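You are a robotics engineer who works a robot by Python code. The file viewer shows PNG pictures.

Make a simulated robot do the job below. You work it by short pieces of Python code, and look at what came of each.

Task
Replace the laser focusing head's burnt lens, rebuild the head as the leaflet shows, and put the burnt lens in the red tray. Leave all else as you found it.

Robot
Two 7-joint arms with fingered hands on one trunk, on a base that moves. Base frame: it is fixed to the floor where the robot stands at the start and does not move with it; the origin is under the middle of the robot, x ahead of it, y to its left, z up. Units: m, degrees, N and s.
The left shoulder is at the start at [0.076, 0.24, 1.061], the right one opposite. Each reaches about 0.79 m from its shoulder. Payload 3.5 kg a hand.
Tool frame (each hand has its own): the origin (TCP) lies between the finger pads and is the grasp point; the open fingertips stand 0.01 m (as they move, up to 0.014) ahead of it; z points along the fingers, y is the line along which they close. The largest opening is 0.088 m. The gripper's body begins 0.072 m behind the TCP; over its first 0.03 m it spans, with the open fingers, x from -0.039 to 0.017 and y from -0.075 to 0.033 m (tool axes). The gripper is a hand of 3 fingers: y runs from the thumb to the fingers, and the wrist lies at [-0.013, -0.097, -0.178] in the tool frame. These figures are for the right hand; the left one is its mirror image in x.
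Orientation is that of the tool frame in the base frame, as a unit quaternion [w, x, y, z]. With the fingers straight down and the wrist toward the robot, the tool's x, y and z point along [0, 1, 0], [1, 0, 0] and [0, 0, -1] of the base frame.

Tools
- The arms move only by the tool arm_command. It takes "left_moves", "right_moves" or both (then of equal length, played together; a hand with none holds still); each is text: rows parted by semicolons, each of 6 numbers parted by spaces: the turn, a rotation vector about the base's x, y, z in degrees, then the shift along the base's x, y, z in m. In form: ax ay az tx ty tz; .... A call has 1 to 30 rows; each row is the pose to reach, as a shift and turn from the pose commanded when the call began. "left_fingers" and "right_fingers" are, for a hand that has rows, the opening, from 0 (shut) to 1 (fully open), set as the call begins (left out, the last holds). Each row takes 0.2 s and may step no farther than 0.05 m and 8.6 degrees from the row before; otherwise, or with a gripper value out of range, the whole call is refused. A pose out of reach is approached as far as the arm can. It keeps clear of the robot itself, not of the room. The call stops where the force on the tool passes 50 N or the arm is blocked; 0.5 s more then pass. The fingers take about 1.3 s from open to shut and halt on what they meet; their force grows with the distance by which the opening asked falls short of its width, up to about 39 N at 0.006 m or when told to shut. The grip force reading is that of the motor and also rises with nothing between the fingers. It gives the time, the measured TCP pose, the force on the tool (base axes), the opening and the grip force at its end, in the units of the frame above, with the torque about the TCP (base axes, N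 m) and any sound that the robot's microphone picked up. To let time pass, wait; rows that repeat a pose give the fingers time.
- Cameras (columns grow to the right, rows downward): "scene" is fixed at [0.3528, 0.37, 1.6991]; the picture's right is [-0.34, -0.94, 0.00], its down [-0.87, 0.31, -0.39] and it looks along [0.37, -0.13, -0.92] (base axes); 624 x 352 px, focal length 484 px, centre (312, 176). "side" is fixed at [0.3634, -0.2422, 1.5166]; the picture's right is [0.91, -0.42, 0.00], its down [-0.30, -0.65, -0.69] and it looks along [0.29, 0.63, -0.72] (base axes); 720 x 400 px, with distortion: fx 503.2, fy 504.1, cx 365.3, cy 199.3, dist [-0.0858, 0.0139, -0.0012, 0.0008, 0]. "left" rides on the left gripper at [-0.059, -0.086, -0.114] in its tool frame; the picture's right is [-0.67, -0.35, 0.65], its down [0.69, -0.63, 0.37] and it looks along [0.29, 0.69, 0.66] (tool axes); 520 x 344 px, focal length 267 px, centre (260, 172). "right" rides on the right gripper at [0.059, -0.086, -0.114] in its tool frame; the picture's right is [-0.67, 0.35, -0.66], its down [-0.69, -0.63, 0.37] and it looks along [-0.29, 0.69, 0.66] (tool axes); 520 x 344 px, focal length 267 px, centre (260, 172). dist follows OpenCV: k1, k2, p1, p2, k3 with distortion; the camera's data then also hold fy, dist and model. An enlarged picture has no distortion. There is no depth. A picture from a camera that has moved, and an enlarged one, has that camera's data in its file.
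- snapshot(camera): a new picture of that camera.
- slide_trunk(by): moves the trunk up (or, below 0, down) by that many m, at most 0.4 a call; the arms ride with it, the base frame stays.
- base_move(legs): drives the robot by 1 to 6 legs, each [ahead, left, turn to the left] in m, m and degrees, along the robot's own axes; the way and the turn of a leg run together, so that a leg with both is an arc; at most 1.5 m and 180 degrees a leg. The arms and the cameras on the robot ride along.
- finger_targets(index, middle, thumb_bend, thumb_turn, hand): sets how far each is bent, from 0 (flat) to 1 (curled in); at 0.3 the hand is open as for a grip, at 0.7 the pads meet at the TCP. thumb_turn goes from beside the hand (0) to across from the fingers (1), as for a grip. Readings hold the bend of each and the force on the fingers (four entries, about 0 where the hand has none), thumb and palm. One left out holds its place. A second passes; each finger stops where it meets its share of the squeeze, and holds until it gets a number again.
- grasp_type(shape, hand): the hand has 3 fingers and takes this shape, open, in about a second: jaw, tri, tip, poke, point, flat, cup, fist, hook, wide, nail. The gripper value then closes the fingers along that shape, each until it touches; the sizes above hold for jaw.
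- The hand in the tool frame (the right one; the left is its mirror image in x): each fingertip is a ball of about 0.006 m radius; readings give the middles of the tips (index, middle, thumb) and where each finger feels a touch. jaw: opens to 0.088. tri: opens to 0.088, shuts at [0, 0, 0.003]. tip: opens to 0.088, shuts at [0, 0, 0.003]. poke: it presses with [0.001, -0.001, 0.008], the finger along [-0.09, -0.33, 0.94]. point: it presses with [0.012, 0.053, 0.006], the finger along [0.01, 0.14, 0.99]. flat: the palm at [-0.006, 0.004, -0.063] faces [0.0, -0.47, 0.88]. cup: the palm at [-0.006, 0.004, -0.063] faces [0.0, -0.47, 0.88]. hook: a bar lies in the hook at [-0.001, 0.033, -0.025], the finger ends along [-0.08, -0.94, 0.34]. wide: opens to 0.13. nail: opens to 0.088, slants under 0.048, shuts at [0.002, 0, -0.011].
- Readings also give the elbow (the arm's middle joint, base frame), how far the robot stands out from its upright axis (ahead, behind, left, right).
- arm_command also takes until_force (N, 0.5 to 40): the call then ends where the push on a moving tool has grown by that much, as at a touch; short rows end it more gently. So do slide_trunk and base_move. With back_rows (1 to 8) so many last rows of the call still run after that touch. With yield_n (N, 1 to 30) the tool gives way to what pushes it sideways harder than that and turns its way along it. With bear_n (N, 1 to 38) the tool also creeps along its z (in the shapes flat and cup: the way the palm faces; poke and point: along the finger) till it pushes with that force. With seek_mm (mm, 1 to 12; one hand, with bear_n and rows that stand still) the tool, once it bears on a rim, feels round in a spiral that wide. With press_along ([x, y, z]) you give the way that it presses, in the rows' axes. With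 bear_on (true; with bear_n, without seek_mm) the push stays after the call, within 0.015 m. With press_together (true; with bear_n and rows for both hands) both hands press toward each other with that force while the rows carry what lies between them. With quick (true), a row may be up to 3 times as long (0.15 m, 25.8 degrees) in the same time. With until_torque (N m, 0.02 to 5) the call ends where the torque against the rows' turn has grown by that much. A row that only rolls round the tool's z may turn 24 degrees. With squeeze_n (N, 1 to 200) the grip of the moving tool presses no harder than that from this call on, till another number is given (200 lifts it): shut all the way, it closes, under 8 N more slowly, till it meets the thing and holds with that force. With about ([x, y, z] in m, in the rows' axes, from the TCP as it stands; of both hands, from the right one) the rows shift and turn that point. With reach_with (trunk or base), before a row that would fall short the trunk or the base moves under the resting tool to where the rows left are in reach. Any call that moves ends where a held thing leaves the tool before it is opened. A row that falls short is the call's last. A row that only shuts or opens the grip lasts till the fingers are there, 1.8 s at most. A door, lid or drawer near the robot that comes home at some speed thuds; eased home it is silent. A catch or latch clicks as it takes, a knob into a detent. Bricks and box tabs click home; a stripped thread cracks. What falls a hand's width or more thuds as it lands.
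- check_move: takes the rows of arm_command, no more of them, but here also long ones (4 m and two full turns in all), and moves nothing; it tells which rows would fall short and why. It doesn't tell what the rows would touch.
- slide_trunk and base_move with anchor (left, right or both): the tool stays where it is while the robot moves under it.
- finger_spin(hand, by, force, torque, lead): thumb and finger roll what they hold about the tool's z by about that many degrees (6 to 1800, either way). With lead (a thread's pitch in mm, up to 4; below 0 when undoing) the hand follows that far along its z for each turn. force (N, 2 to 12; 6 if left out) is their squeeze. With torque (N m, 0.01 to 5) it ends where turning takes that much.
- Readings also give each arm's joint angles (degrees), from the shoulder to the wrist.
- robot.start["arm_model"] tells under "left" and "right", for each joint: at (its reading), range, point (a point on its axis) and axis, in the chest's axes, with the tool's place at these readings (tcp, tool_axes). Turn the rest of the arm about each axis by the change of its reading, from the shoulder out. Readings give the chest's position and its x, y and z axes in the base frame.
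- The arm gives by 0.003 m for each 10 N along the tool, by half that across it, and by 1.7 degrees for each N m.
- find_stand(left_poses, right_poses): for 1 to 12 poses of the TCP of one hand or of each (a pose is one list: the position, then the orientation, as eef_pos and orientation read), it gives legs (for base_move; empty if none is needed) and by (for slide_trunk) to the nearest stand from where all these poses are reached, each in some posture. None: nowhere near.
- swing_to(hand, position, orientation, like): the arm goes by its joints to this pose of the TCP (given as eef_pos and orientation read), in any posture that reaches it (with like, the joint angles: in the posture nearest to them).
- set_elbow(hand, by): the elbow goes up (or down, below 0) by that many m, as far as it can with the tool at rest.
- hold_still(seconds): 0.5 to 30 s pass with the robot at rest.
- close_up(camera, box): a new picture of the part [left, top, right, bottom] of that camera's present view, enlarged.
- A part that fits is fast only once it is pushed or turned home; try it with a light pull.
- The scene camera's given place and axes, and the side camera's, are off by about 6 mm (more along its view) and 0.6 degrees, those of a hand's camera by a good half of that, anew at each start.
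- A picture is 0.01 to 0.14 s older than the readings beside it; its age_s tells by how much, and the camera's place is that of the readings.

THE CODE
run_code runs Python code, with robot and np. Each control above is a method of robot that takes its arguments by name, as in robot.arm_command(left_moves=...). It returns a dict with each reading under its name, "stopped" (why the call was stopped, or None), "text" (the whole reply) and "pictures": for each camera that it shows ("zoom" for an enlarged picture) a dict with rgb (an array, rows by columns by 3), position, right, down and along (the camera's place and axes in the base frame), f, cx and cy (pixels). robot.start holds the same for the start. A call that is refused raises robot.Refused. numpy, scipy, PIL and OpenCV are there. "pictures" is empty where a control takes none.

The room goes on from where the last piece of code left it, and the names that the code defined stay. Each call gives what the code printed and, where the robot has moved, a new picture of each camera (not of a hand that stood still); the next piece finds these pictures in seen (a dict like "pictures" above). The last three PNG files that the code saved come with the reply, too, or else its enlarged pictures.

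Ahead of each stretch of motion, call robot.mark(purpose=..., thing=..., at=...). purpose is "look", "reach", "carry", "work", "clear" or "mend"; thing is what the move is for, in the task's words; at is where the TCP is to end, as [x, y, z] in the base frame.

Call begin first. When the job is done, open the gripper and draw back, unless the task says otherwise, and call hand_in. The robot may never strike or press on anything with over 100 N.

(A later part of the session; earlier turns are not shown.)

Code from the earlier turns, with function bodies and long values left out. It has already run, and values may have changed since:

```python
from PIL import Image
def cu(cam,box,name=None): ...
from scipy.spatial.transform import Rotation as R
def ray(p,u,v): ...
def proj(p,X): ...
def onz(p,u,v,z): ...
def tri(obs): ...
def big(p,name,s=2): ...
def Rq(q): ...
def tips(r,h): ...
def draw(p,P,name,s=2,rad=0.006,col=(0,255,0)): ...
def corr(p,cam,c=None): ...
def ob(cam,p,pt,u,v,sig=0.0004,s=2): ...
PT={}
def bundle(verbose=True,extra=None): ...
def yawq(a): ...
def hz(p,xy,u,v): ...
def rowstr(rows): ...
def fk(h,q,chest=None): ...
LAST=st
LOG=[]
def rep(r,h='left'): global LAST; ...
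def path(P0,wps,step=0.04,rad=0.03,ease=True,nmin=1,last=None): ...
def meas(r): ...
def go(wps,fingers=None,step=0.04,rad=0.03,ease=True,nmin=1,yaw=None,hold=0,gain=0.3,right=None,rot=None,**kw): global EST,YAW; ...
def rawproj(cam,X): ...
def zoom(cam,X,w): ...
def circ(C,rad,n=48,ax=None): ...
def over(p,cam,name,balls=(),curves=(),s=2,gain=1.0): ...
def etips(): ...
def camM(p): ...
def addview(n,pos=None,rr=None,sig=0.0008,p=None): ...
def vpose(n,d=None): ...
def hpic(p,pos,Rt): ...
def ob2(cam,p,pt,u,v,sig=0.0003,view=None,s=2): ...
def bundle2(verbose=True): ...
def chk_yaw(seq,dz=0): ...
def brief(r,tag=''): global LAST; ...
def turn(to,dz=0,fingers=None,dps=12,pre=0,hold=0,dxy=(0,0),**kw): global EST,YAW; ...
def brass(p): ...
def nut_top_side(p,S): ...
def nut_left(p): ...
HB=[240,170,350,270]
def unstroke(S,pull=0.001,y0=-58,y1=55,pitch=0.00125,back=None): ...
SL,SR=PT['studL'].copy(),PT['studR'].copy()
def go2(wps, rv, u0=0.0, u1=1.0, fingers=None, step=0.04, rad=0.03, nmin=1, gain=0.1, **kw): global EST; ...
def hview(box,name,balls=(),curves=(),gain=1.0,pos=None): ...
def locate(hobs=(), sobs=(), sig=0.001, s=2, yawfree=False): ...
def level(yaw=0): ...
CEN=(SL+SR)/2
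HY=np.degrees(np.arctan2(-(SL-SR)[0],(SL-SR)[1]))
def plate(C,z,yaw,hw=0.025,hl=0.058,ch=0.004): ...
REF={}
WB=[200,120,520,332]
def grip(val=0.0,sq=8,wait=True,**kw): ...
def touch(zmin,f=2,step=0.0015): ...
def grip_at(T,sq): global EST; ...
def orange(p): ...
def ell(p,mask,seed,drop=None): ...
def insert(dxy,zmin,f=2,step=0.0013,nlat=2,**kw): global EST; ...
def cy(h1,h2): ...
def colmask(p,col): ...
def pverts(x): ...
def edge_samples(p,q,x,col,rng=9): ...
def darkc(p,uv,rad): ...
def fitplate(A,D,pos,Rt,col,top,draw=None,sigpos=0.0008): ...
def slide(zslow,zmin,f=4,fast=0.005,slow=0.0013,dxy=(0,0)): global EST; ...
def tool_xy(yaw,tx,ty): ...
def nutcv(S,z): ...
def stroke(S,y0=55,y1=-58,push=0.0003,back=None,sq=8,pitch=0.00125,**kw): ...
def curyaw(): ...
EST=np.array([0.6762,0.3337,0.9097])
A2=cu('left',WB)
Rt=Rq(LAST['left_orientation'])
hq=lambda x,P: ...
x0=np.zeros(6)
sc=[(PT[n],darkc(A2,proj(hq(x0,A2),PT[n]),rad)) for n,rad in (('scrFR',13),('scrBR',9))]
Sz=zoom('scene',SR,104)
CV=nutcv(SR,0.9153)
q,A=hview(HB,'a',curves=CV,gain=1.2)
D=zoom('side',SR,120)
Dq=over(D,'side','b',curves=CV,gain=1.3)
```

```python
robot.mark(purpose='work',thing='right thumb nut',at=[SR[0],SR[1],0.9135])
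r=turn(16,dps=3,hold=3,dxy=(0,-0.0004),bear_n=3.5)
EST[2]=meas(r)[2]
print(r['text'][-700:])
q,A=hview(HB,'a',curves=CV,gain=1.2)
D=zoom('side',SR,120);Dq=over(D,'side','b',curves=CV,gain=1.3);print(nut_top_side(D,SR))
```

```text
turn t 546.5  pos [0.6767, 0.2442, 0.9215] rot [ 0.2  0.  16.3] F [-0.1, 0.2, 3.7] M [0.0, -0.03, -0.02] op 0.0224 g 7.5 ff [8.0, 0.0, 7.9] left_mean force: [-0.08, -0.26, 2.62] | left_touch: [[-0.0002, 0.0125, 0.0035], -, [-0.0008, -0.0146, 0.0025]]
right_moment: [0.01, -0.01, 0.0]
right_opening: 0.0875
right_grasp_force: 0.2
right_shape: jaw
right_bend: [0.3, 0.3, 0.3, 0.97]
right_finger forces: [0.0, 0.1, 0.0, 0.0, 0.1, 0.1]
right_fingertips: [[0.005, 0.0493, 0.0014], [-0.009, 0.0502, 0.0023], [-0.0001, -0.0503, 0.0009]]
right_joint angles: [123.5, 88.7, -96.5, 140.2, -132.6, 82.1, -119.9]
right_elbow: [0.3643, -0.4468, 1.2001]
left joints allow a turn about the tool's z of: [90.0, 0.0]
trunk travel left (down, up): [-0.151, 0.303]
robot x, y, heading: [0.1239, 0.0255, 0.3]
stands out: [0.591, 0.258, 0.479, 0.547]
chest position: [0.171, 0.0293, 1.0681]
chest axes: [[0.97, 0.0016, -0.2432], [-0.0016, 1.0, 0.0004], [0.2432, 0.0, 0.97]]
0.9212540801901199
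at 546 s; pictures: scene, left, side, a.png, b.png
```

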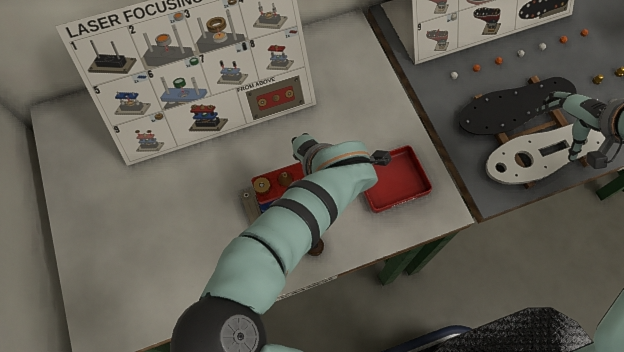

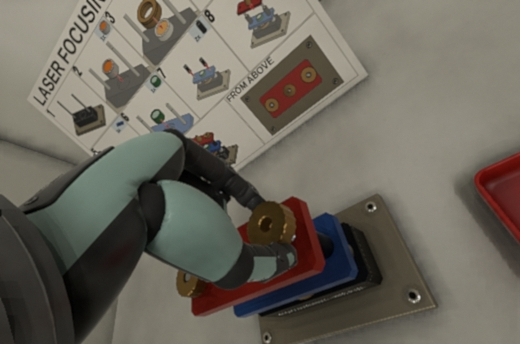

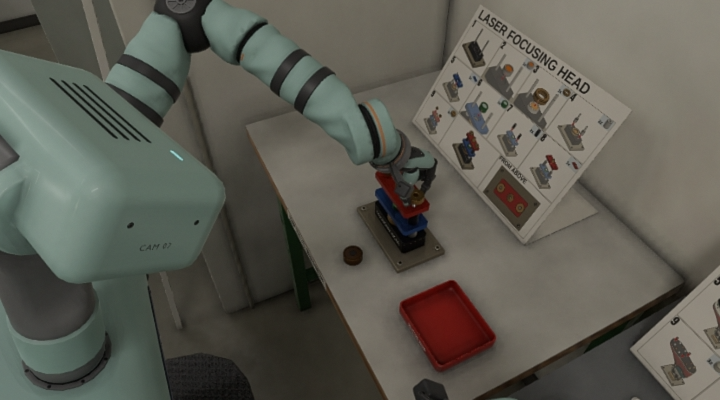

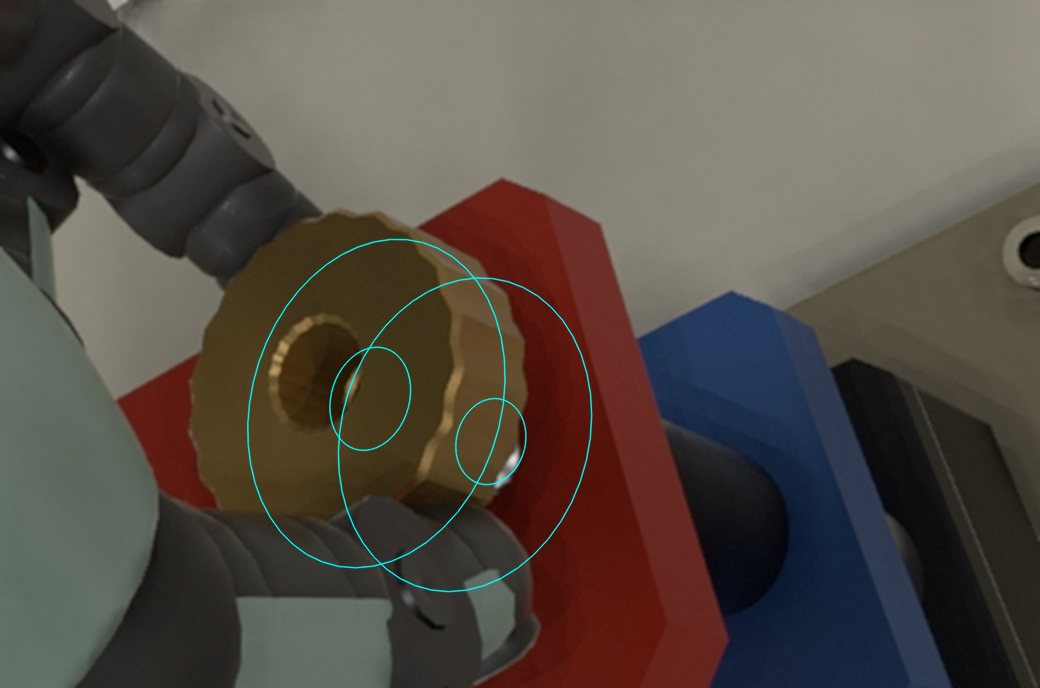

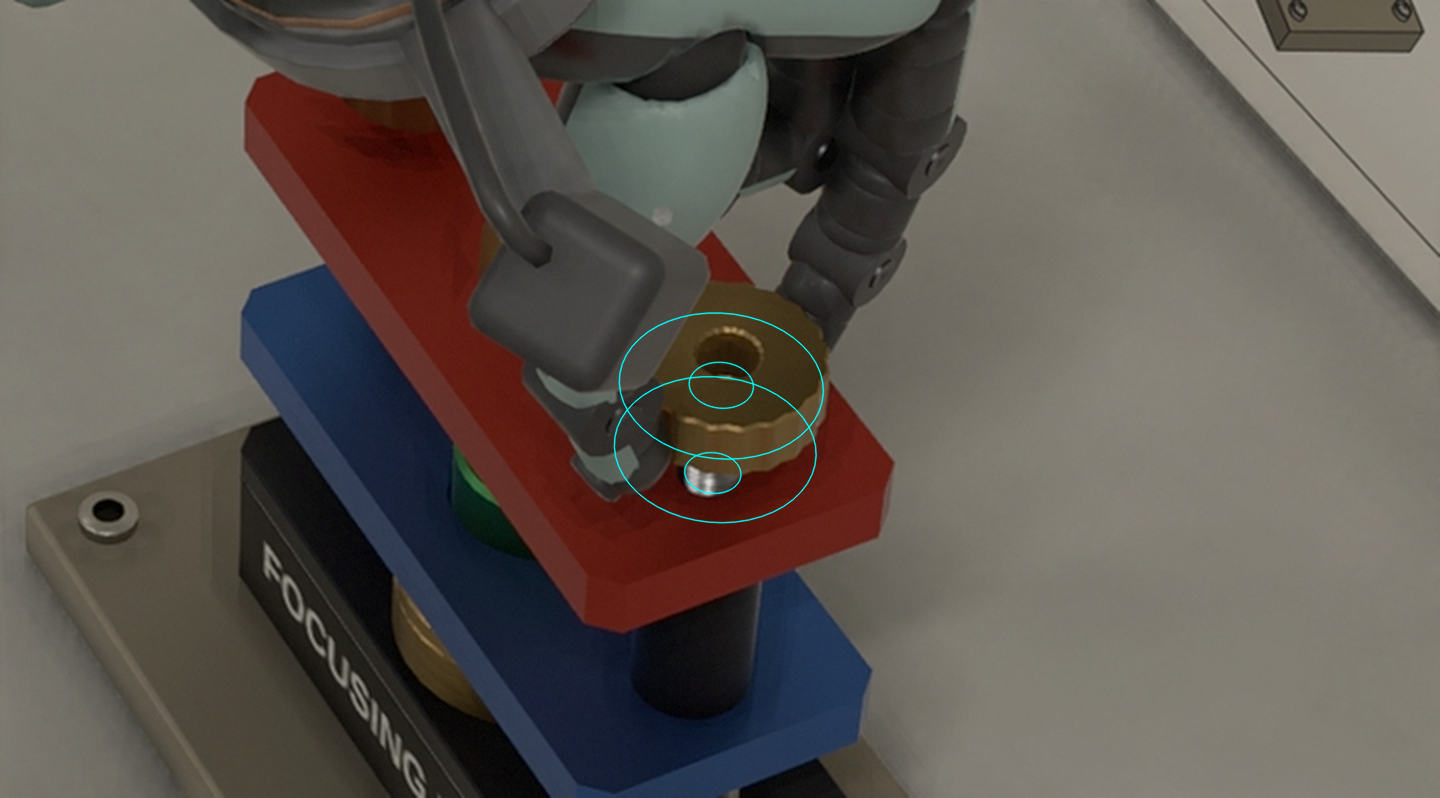

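```python
Dz=zoom('side',SR,120);Dzq=corr(Dz,'side')
im=Image.fromarray(Dz['rgb']).crop((290,125,440,265)).resize((1200,1120),Image.BICUBIC)
im=Image.fromarray((255*(np.array(im)/255.)**(1/1.5)).astype(np.uint8));im.save('b.png')
for nm,(u,v) in dict(first=(723,347),second=(721.5,349.5),now=(729,352)).items():
    print(nm,'nut',onz(Dzq,u/2,v/2,0.9243))
print('stud base',onz(Dzq,711/2,475.5/2,0.8973))
print('hand: nut',onz(q,315/2,372/2,0.9243),'EST',EST)
print({k:(v.keys() if isinstance(v,dict) and 'rgb' in v else v) for k,v in REF.items()} if isinstance(REF,dict) else REF)
print(PT)
```

```text
'cy': 47.3, 'age_s': 0.045, 'rgb': array([[[ 50,  49,  44],
        [ 50,  49,  44],
        [ 50,  48,  43],
        ...,
        [132, 130, 117],
        [134, 130, 118],
        [137, 131, 121]],

       [[ 50,  48,  44],
        [ 51,  49,  44],
        [ 50,  48,  43],
        ...,
        [129, 125, 114],
        [130, 126, 114],
        [129, 125, 114]],

       [[ 50,  48,  44],
        [ 49,  47,  43],
        [ 51,  49,  44],
        ...,
        [130, 126, 115],
        [132, 128, 117],
        [129, 126, 115]],

       ...,

       [[ 29,  49,  82],
        [ 29,  49,  82],
        [ 28,  48,  82],
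        ...,
        [131, 127, 114],
        [130, 125, 113],
        [130, 126, 113]],

       [[ 29,  49,  82],
        [ 29,  49,  83],
        [ 29,  49,  83],
        ...,
        [131, 126, 114],
        [130, 126, 114],
        [128, 125, 112]],

       [[ 27,  48,  82],
        [ 28,  48,  81],
        [ 28,  48,  81],
        ...,
        [129, 125, 112],
        [130, 127, 114],
        [130, 127, 114]]], shape=(344, 520, 3), dtype=uint8)}, {'position': array([ 0.3634, -0.2422,  1.5166]), 'right': array([ 0.9086, -0.4177,  0.    ]), 'down': array([-0.3004, -0.6533, -0.695 ]), 'along': array([ 0.2903,  0.6315, -0.719 ]), 'f': 2989.0, 'cx': 152.8, 'cy': 114.3, 'age_s': 0.113, 'rgb': array([[[ 45,  49,  43],
        [ 45,  49,  42],
        [ 45,  49,  41],
        ...,
        [ 99,  94,  86],
        [ 98,  94,  85],
        [ 96,  92,  84]],

       [[ 44,  47,  39],
        [ 43,  46,  38],
        [ 43,  46,  38],
        ...,
        [ 99,  95,  86],
        [ 96,  91,  83],
        [ 94,  90,  83]],

       [[ 45,  46,  37],
        [ 49,  50,  42],
        [ 57,  57,  50],
        ...,
        [ 98,  94,  85],
        [ 95,  90,  82],
        [ 95,  91,  83]],

       ...,

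       [[ 78,  74,  68],
        [ 77,  73,  67],
        [ 77,  73,  66],
        ...,
        [114, 109,  99],
        [113, 108,  99],
        [114, 109, 100]],

       [[ 80,  77,  69],
        [ 79,  75,  68],
        [ 79,  75,  67],
        ...,
        [114, 110, 100],
        [113, 109,  99],
        [114, 109, 100]],

       [[ 80,  77,  69],
        [ 77,  74,  67],
        [ 79,  75,  68],
        ...,
        [115, 110, 100],
        [115, 111, 100],
        [115, 110, 100]]], shape=(399, 720, 3), dtype=uint8)}), 'lens1': (array([0.6782, 0.2887, 0.8533]), {'position': array([0.5932, 0.2285, 0.966 ]), 'right': array([-0.3307, -0.6796, -0.6548]), 'down': array([-0.6458,  0.6689, -0.3681]), 'along': array([ 0.6882,  0.3012, -0.6601]), 'f': 573.7, 'cx': 174.0, 'cy': 47.3, 'age_s': 0.045, 'rgb': array([[[ 50,  48,  43],
        [ 50,  46,  42],
        [ 50,  47,  43],
        ...,
        [144, 142, 130],
        [147, 144, 132],
        [148, 143, 133]],

       [[ 50,  47,  44],
        [ 50,  48,  44],
        [ 50,  48,  43],
        ...,
        [144, 141, 130],
        [144, 140, 130],
        [146, 141, 131]],

       [[ 48,  46,  43],
        [ 49,  47,  43],
        [ 50,  48,  43],
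        ...,
        [142, 139, 128],
        [144, 140, 130],
        [145, 141, 130]],

       ...,

       [[  9,  34,  17],
        [  8,  33,  16],
        [  8,  32,  15],
        ...,
        [122, 118, 107],
        [123, 119, 107],
        [123, 119, 107]],

       [[  9,  35,  18],
        [  8,  34,  16],
        [  8,  33,  16],
        ...,
        [121, 118, 106],
        [121, 118, 106],
        [122, 119, 106]],

       [[  9,  36,  18],
        [  9,  36,  17],
        [  8,  33,  15],
        ...,
        [121, 118, 106],
        [121, 118, 106],
        [123, 120, 108]]], shape=(344, 520, 3), dtype=uint8)}, {'position': array([ 0.3634, -0.2422,  1.5166]), 'right': array([ 0.9086, -0.4177,  0.    ]), 'down': array([-0.3004, -0.6533, -0.695 ]), 'along': array([ 0.2903,  0.6315, -0.719 ]), 'f': 2989.0, 'cx': 152.8, 'cy': 114.3, 'age_s': 0.079, 'rgb': array([[[101,  98,  89],
        [ 98,  94,  85],
        [ 97,  93,  83],
        ...,
        [100,  95,  86],
        [ 99,  93,  85],
        [ 99,  93,  85]],

       [[ 98,  94,  85],
        [ 96,  91,  82],
        [ 95,  91,  82],
        ...,
        [ 99,  93,  85],
        [ 97,  91,  83],
        [ 96,  90,  82]],

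       [[ 97,  93,  84],
        [ 93,  89,  80],
        [ 94,  89,  80],
        ...,
        [ 98,  92,  84],
        [ 98,  92,  84],
        [ 97,  91,  83]],

       ...,

       [[ 78,  75,  67],
        [ 79,  76,  68],
        [ 78,  75,  67],
        ...,
        [115, 110, 100],
        [116, 110, 101],
        [115, 110,  99]],

       [[ 81,  78,  69],
        [ 81,  79,  70],
        [ 80,  77,  68],
        ...,
        [116, 110, 101],
        [116, 110, 100],
        [116, 110, 100]],

       [[ 83,  80,  71],
        [ 80,  77,  68],
        [ 80,  76,  68],
        ...,
        [115, 109,  99],
        [115, 109, 100],
        [115, 110, 101]]], shape=(399, 720, 3), dtype=uint8)}), 'burntpark': (array([0.572 , 0.268 , 0.7962]), {'position': array([0.4876, 0.2077, 0.9082]), 'right': array([-0.3309, -0.6794, -0.655 ]), 'down': array([-0.6462,  0.669 , -0.3675]), 'along': array([ 0.6878,  0.3016, -0.6602]), 'f': 573.7, 'cx': 174.0, 'cy': 47.3, 'age_s': 0.04, 'rgb': array([[[ 28,  26,  22],
        [ 28,  27,  23],
        [ 29,  28,  23],
        ...,
        [115, 111, 101],
        [116, 112, 102],
        [117, 112, 103]],

       [[ 28,  26,  21],
        [ 28,  27,  23],
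        [ 28,  27,  23],
        ...,
        [117, 113, 103],
        [116, 113, 102],
        [118, 114, 104]],

       [[ 26,  25,  21],
        [ 28,  27,  22],
        [ 28,  27,  22],
        ...,
        [119, 115, 105],
        [119, 115, 105],
        [119, 116, 105]],

       ...,

       [[ 83,  82,  73],
        [ 84,  82,  73],
        [ 83,  81,  72],
        ...,
        [ 74,  57,  40],
        [ 75,  58,  41],
        [ 74,  57,  39]],

       [[ 82,  81,  72],
        [ 83,  80,  72],
        [ 83,  80,  72],
        ...,
        [ 74,  57,  40],
        [ 74,  57,  40],
        [ 75,  58,  39]],

       [[ 81,  78,  71],
        [ 83,  80,  72],
        [ 83,  80,  71],
        ...,
        [ 73,  57,  40],
        [ 75,  59,  41],
        [ 75,  58,  38]]], shape=(344, 520, 3), dtype=uint8)}, {'position': array([ 0.3634, -0.2422,  1.5166]), 'right': array([ 0.9086, -0.4177,  0.    ]), 'down': array([-0.3004, -0.6533, -0.695 ]), 'along': array([ 0.2903,  0.6315, -0.719 ]), 'f': 3006.2, 'cx': 434.1, 'cy': -122.3, 'age_s': 0.074, 'rgb': array([[[ 54,  62,  56],
        [ 54,  63,  57],
        [ 53,  63,  56],
        ...,
        [ 72,  69,  61],
        [ 70,  67,  60],
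        [ 71,  69,  61]],

       [[ 54,  62,  57],
        [ 53,  63,  56],
        [ 52,  62,  56],
        ...,
        [ 71,  68,  62],
        [ 72,  70,  62],
        [ 70,  69,  61]],

       [[ 51,  60,  54],
        [ 52,  61,  55],
        [ 53,  63,  56],
        ...,
        [ 69,  67,  61],
        [ 70,  68,  62],
        [ 68,  67,  61]],

       ...,

       [[ 18,  19,  13],
        [ 18,  20,  14],
        [ 20,  24,  16],
        ...,
        [114, 108,  98],
        [116, 110, 100],
        [115, 110,  99]],

       [[ 18,  18,  12],
        [ 17,  18,  12],
        [ 18,  21,  14],
        ...,
        [114, 108,  98],
        [116, 111, 100],
        [114, 108,  98]],

       [[ 17,  18,  13],
        [ 19,  20,  14],
        [ 17,  20,  12],
        ...,
        [115, 110, 100],
        [116, 110, 100],
        [117, 111, 101]]], shape=(399, 720, 3), dtype=uint8)})}
{'new': array([0.6648, 0.5561, 0.7938]), 'nozzle': array([0.6768, 0.2897, 0.9218]), 'scrBL': array([0.715 , 0.3647, 0.794 ]), 'scrBR': array([0.7167, 0.2156, 0.7941]), 'scrFL': array([0.6364, 0.3633, 0.794 ]), 'scrFR': array([0.6392, 0.215 , 0.794 ]), 'studL': array([0.6762, 0.3341, 0.911 ]), 'studR': array([0.678, 0.246, 0.911]), 'nutheld': array([0.6461, 0.4046, 0.8017]), 'nutLtable': array([0.6465, 0.4045, 0.7936])}
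at 546 s; pictures: b.png
```

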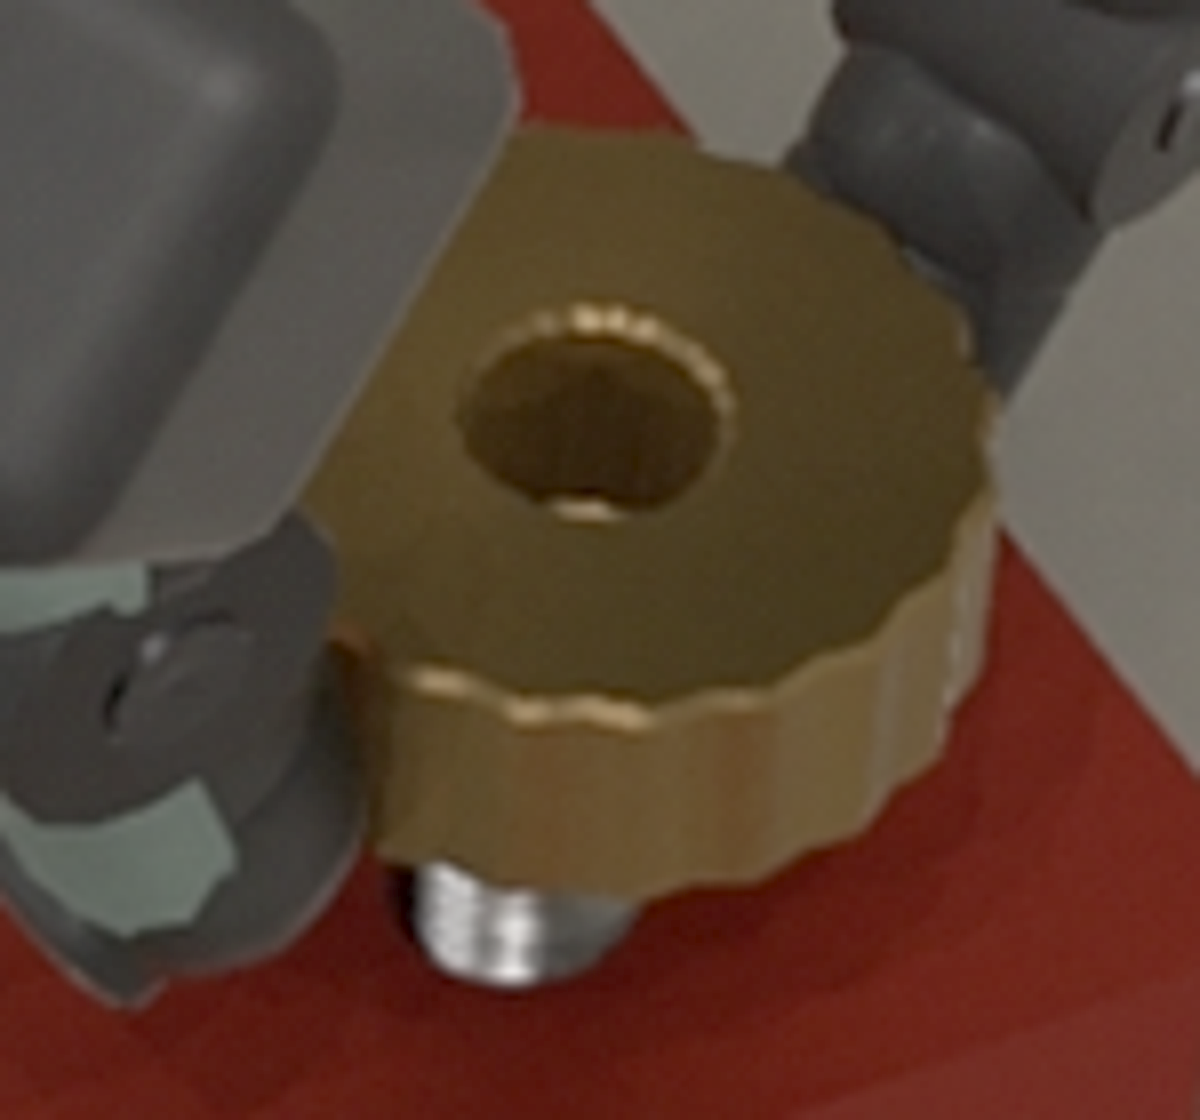

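```python
now=(290+595/8,125+413/8);print(np.array(now)*2)
for nm,(u,v) in dict(first=(723,346),second=(721.5,348.5),now=np.array(now)*2).items():
    print(nm,'nut',onz(Dzq,u/2,v/2,0.9243))
print('stud base',onz(Dzq,712/2,475.5/2,0.8973),'SR',SR)
print('hand: nut',onz(q,315/2,372/2,0.9243),'EST',EST)
print([l['left_eef_pos'] for l in LOG[-5:]])
```

```text
[728.75 353.25]
first nut [0.6771 0.2452 0.9243]
second nut [0.6767 0.2448 0.9243]
now nut [0.6771 0.2436 0.9243]
stud base [0.6776 0.2456 0.8973] SR [0.678 0.246 0.911]
hand: nut [0.6776 0.2446 0.9243] EST [0.6768 0.245  0.9215]
[[0.6451, 0.4471, 0.7906], [0.6775, 0.2458, 0.9277], [0.677, 0.2453, 0.922], [0.6772, 0.2452, 0.9219], [0.6767, 0.2442, 0.9215]]
at 546 s; pictures: none, as the robot has not moved
```

```python
robot.mark(purpose='mend',thing='right thumb nut',at=[SR[0],SR[1],0.9135])
a=np.array([0.54,0.84]);l=np.array([0.84,-0.54])
pts=[-0.00035*l+0.0005*a]+[-0.0007*l+s*a for s in np.linspace(0.001,0.0025,7)]
rows=[[0,0,0,*p,0] for p in pts];rows+=[rows[-1]]*4
r=brief(robot.arm_command(left_moves=rowstr(rows),bear_n=2),'slide')
EST=np.array([*(EST[:2]+pts[-1]),meas(r)[2]])
q,A=hview(HB,'a',curves=CV,gain=1.2)
D=zoom('side',SR,120);Dq=over(D,'side','b',curves=CV,gain=1.3);print(nut_top_side(D,SR),EST)
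```

```text
slide t 549.2  pos [0.6786, 0.2456, 0.918] rot [ 0.2  0.1 16.3] F [1.4, 0.1, -0.8] M [-0.02, 0.01, 0.02] op 0.0234 g 8.1 ff [7.7, 0.1, 7.6] left_mean force: [0.35, 0.06, -0.57] | left_touch: [[-0.0001, 0.0118, 0.0032], -, [-0.0006, -0.0147, 0.002]]
0.9214070690036053 [0.6776 0.2475 0.918 ]
at 549 s; pictures: scene, side, a.png, b.png
```

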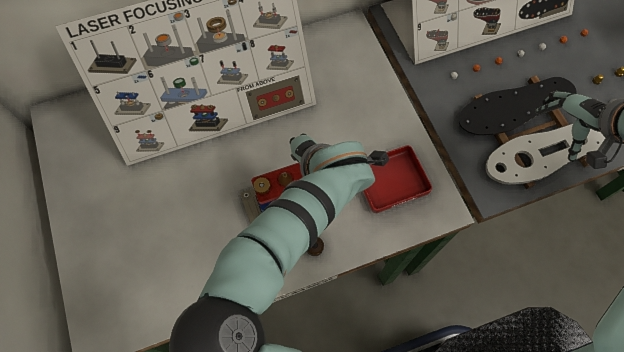

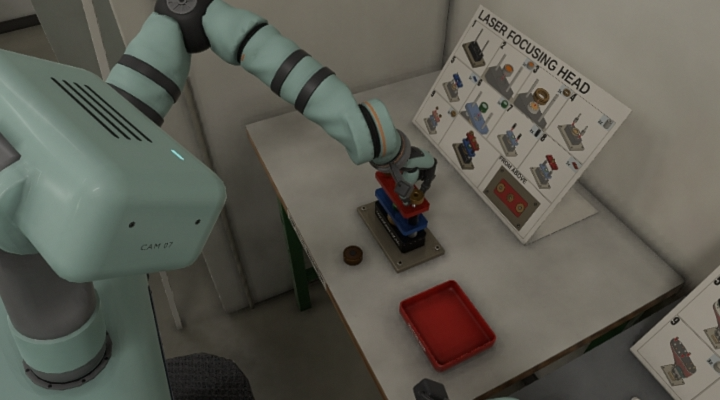

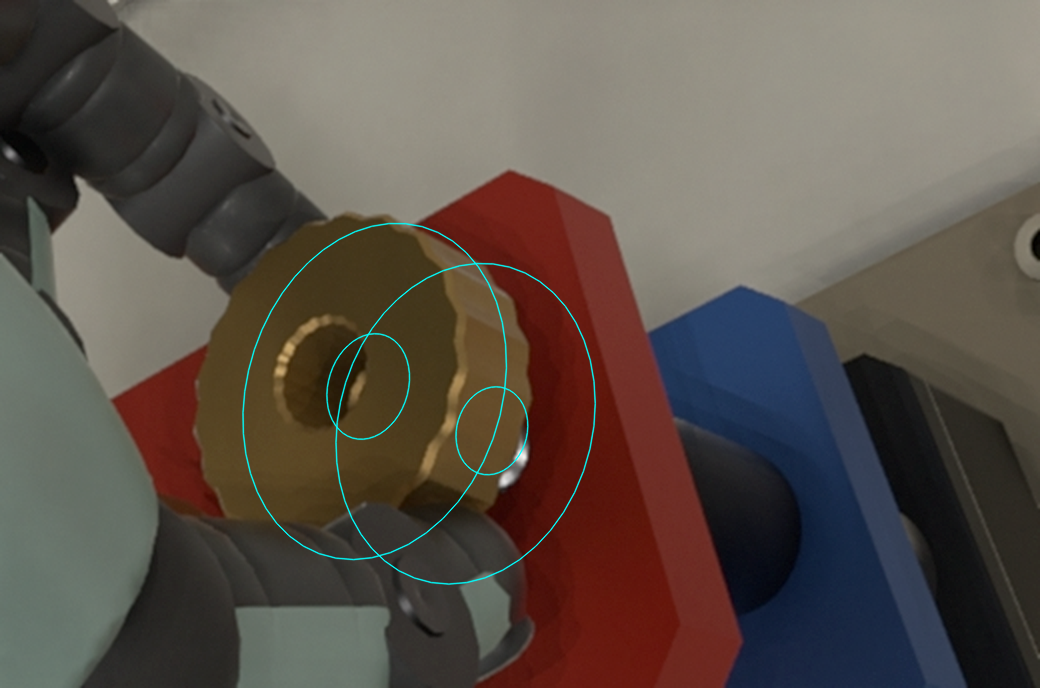

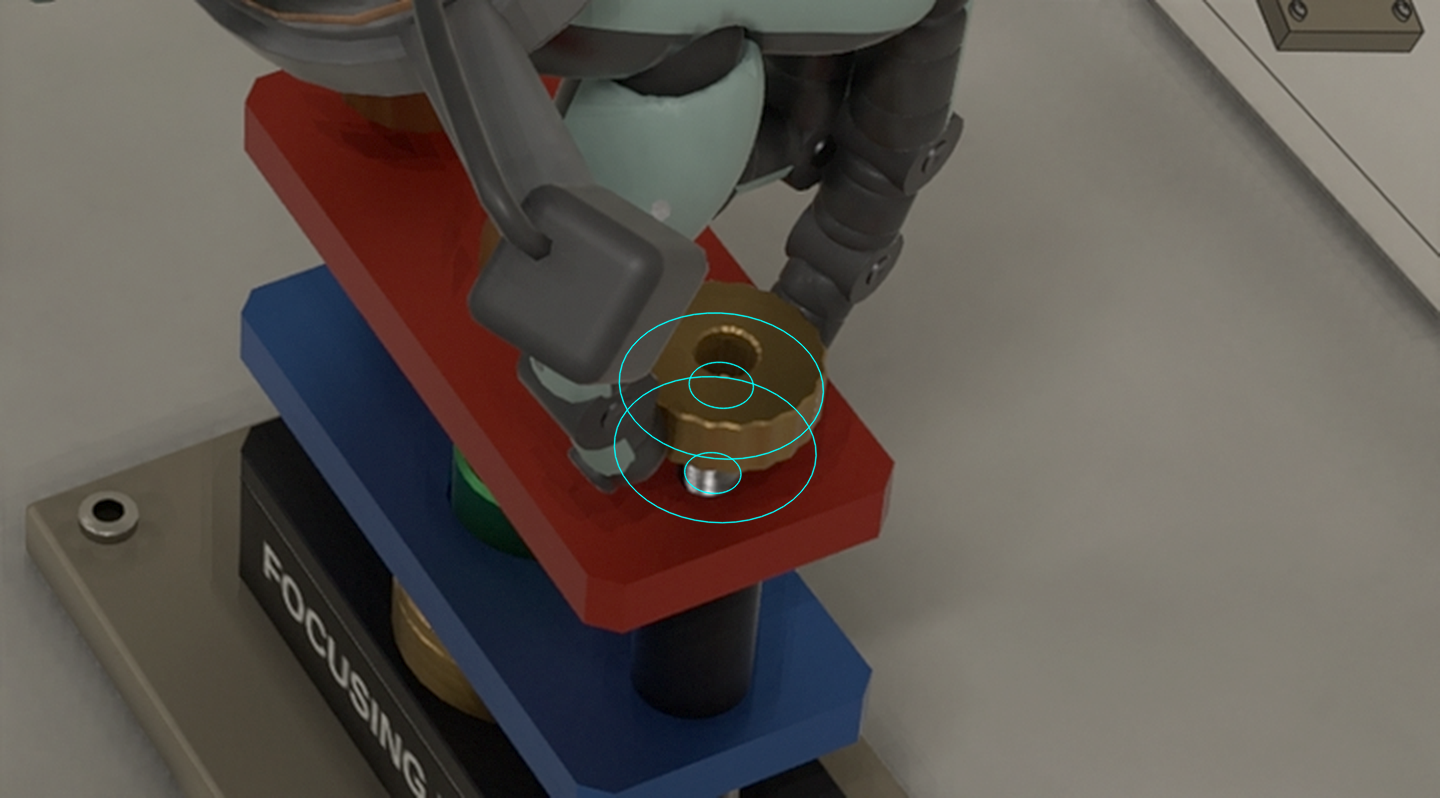

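```python
robot.mark(purpose='work',thing='right thumb nut',at=[SR[0],SR[1],0.910])
EST[2]=0.9188
r=insert((-0.0002,0),0.909,f=3,step=0.001,nlat=2)
q,A=hview(HB,'a',curves=CV,gain=1.2)
D=zoom('side',SR,120);Dq=over(D,'side','b',curves=CV,gain=1.3);print(nut_top_side(D,SR),EST)
```

```text
t 551.7 stop: stopped in row 10 (left hand): the force on the tool changed by as much as was asked; the commanded pose now lies on the row's line, as far along as the tool got pos [0.6775, 0.2476, 0.9124] rot [ 0.2  0.  16.3] F [-0.1, 1.0, 0.1] M [-0.01, 0.01, 0.01] open 0.0238 grip 7.7 ff [7.7, 0.0, 0.0, 0.0, 7.7, 0.1]
   tips [[0.0006, 0.0156, 0.0038], [0.0066, -0.0021, -0.0489], [0.0005, -0.0193, 0.0015]] elbow [0.4079, 0.4407, 1.1924]
   >> left_touch: [[0.0002, 0.0126, 0.0032], -, [0.0003, -0.0141, 0.0016]] | left joints allow a turn about the tool's z of: [90.0, 0.0] | stopped in row 10 (left hand): the force on the tool changed by as much as was asked; the commanded pose now lies on the row's line, as far along as the tool got
   EST [0.6774 0.2475 0.9124]
0.9149344306504613 [0.6774 0.2475 0.9124]
at 552 s; pictures: scene, left, side, a.png, b.png
```

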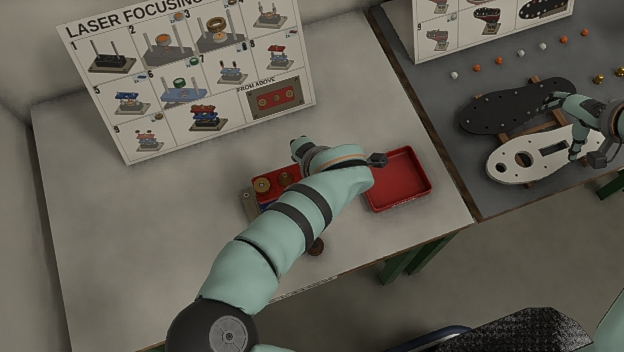

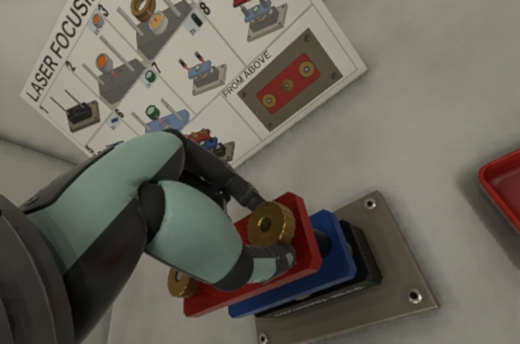

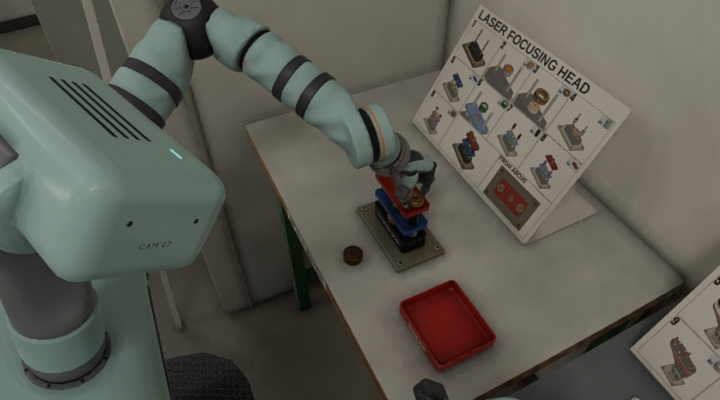

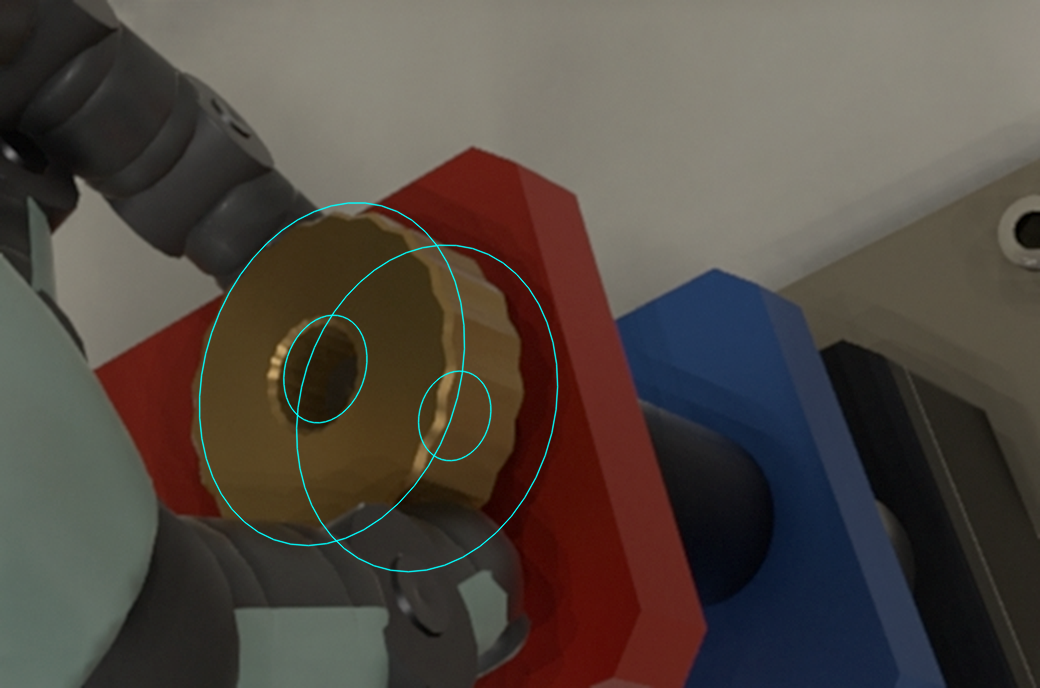

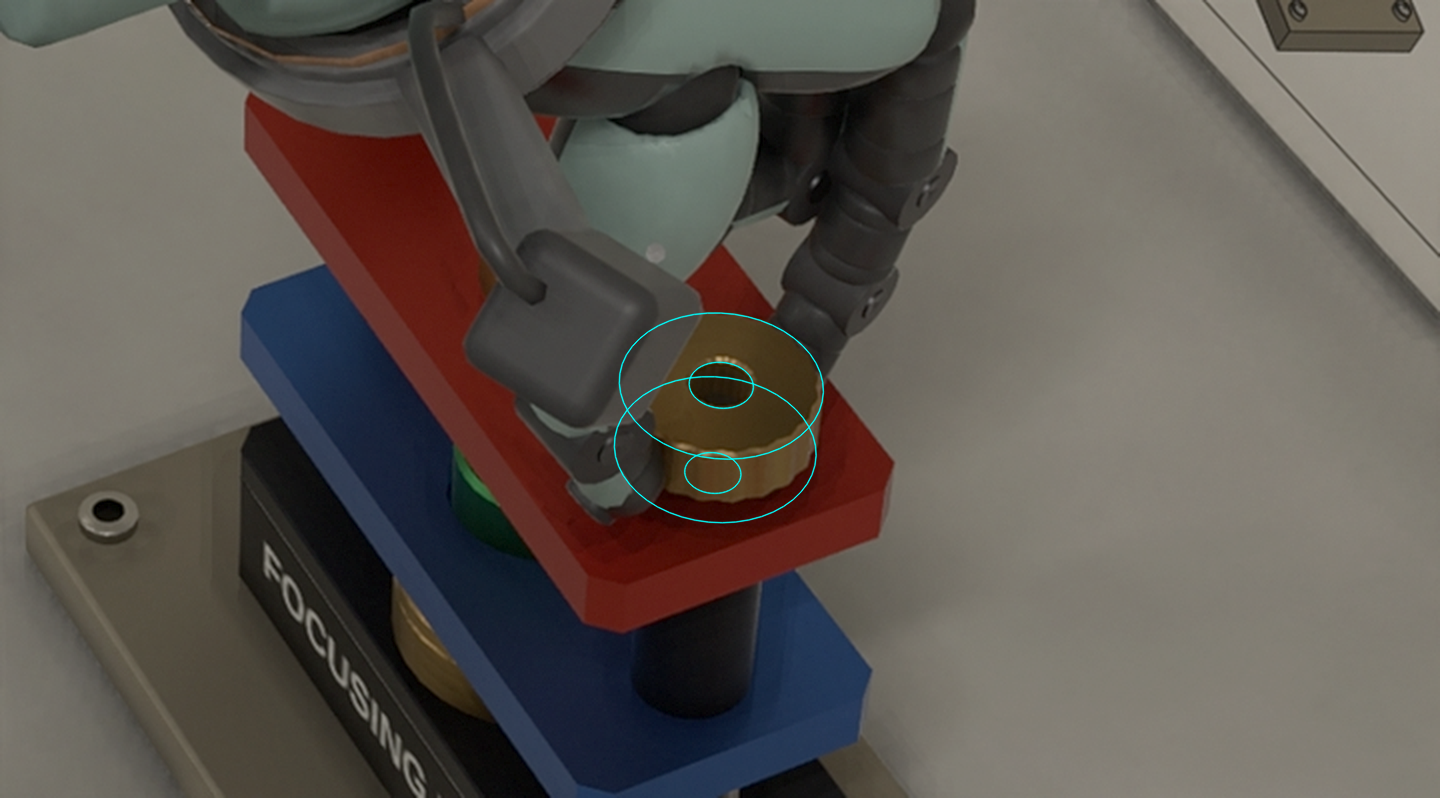

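```python
r=turn(-62,dps=8,pre=2,bear_n=2.5,about=[0.0013,-0.0001,0])
EST=np.array([SR[0]-0.0002,SR[1]+0.0013,meas(r)[2]])
A=cu('left',HB);big(A,'a')
D=zoom('side',SR,120);big(D,'b');print(nut_top_side(D,SR),EST)
```

```text
turn t 554.7  pos [0.6787, 0.2462, 0.9102] rot [ -0.1  -0.4 -61.8] F [1.4, -3.7, 3.0] M [-0.01, -0.04, -0.01] op 0.023 g 7.7 ff [9.5, 0.0, 6.3] left_touch: [[0.0005, 0.0143, 0.0034], -, [0.0004, -0.0134, 0.0016]]
0.9150641707061917 [0.6778 0.2473 0.9102]
at 555 s; pictures: scene, left, side, a.png, b.png
```

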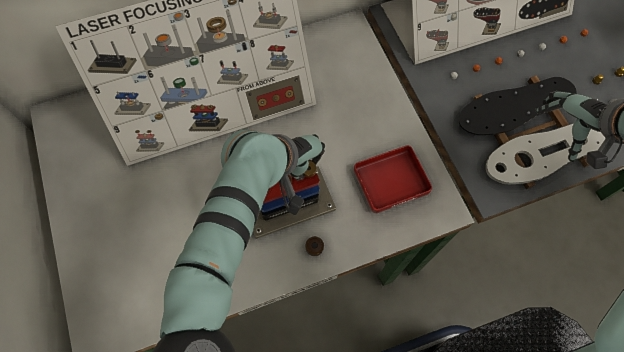

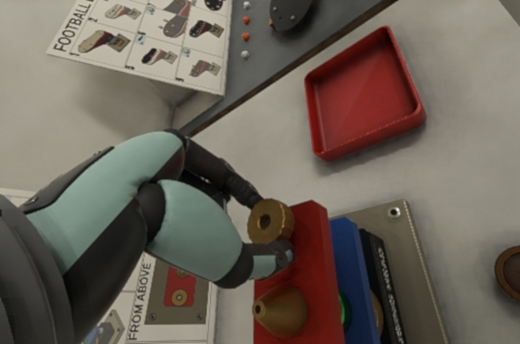

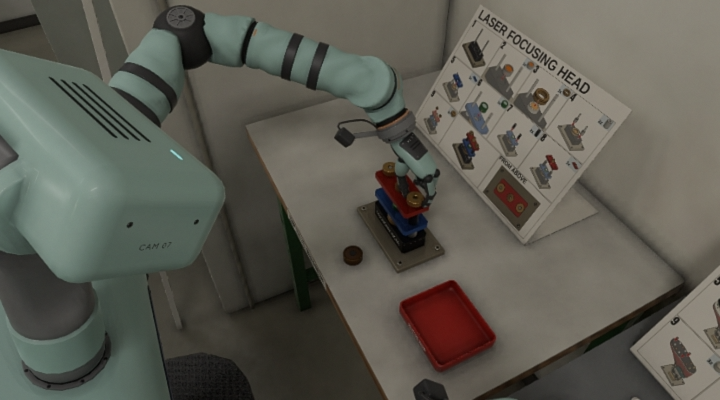

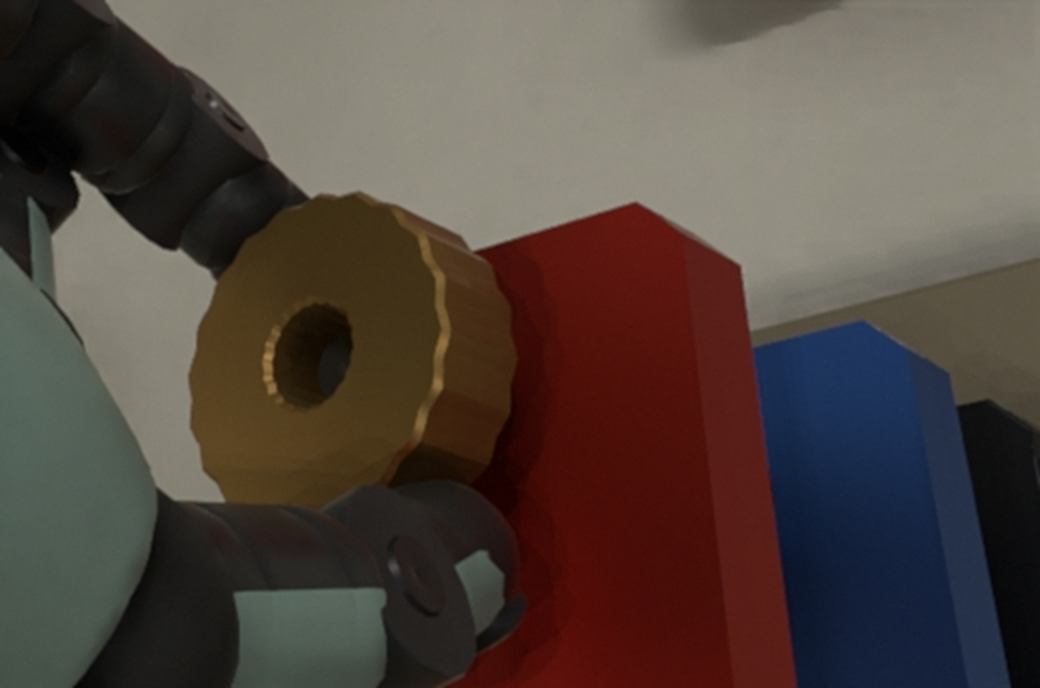

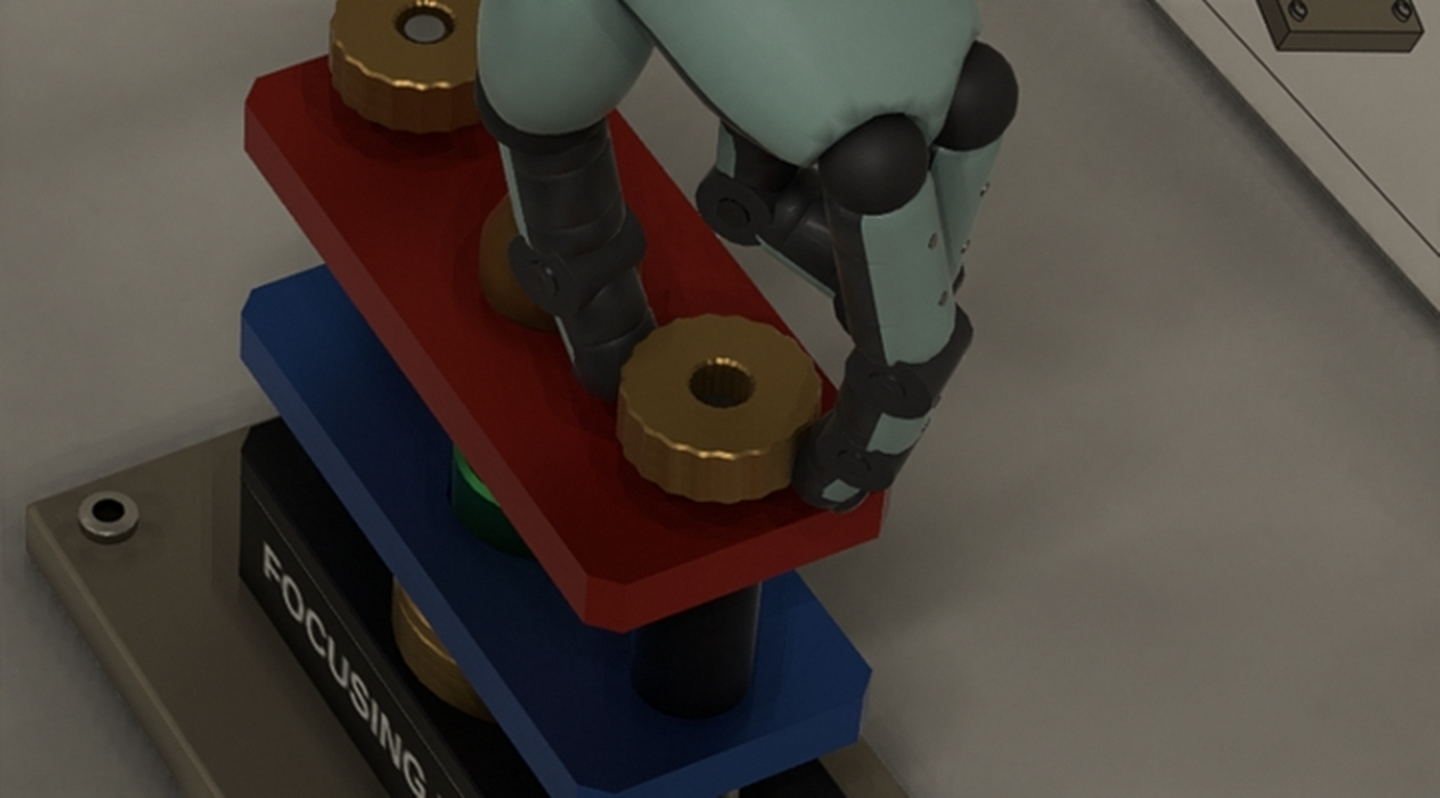

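```python
def strokeR(y0=18,y1=-62,push=0.0003,back=None,sq=8,dxy=(0,0),pics=False,**kw):
    r=turn(y0,dz=push if back is None else back,fingers=0.41,dps=16,pre=1,dxy=dxy)
    A0=cu('left',HB) if pics else None
    r=grip(0,sq)
    r=turn(y1,dz=-push-0.00125*(y0-y1)/360,dps=12,**kw)
    D=zoom('side',SR,120);z=nut_top_side(D,SR)
    print('  == nut top',round(z,5),'TCP z',round(EST[2],4),r['stopped'])
    return D,z,r,A0
EST[2]=0.9110
zs=[0.91506]
D,z,r,A0=strokeR(back=0.002,dxy=(-0.0002,-0.002),pics=True);zs.append(z)
print(np.diff(zs)*1000);big(A0,'c');big(cu('left',HB),'a');big(D,'b')
```

```text
turn t 557.8  pos [0.6799, 0.2467, 0.9117] rot [ 0.4 -0.1 18.2] F [-0.5, 0.3, 0.5] M [0.01, 0.01, 0.0] op 0.036 g 0.1 ff [0.1, 0.0, 0.0] 
grip t 558.9  pos [0.6799, 0.247, 0.9119] rot [ 0.3  0.  18.2] F [0.7, 1.2, -0.1] M [0.02, 0.0, 0.02] op 0.0211 g 6.2 ff [5.6, 0.1, 4.4] left_mean force: [0.4, -0.02, 0.13] | left_touch: [[-0.0009, 0.0109, 0.0044], -, [0.0, -0.016, 0.0032]]
turn t 561.0  pos [0.6805, 0.2461, 0.9116] rot [ -0.3  -0.3 -61.6] F [4.6, 0.2, -1.0] M [-0.01, 0.0, 0.01] op 0.0196 g 8.1 ff [10.5, 0.0, 6.0] left_touch: [[-0.0015, 0.0133, 0.0046], -, [-0.0009, -0.0145, 0.0023]]
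  == nut top 0.91477 TCP z 0.9124 None
[-0.2885]
at 561 s; pictures: scene, left, side, c.png, a.png, b.png
```

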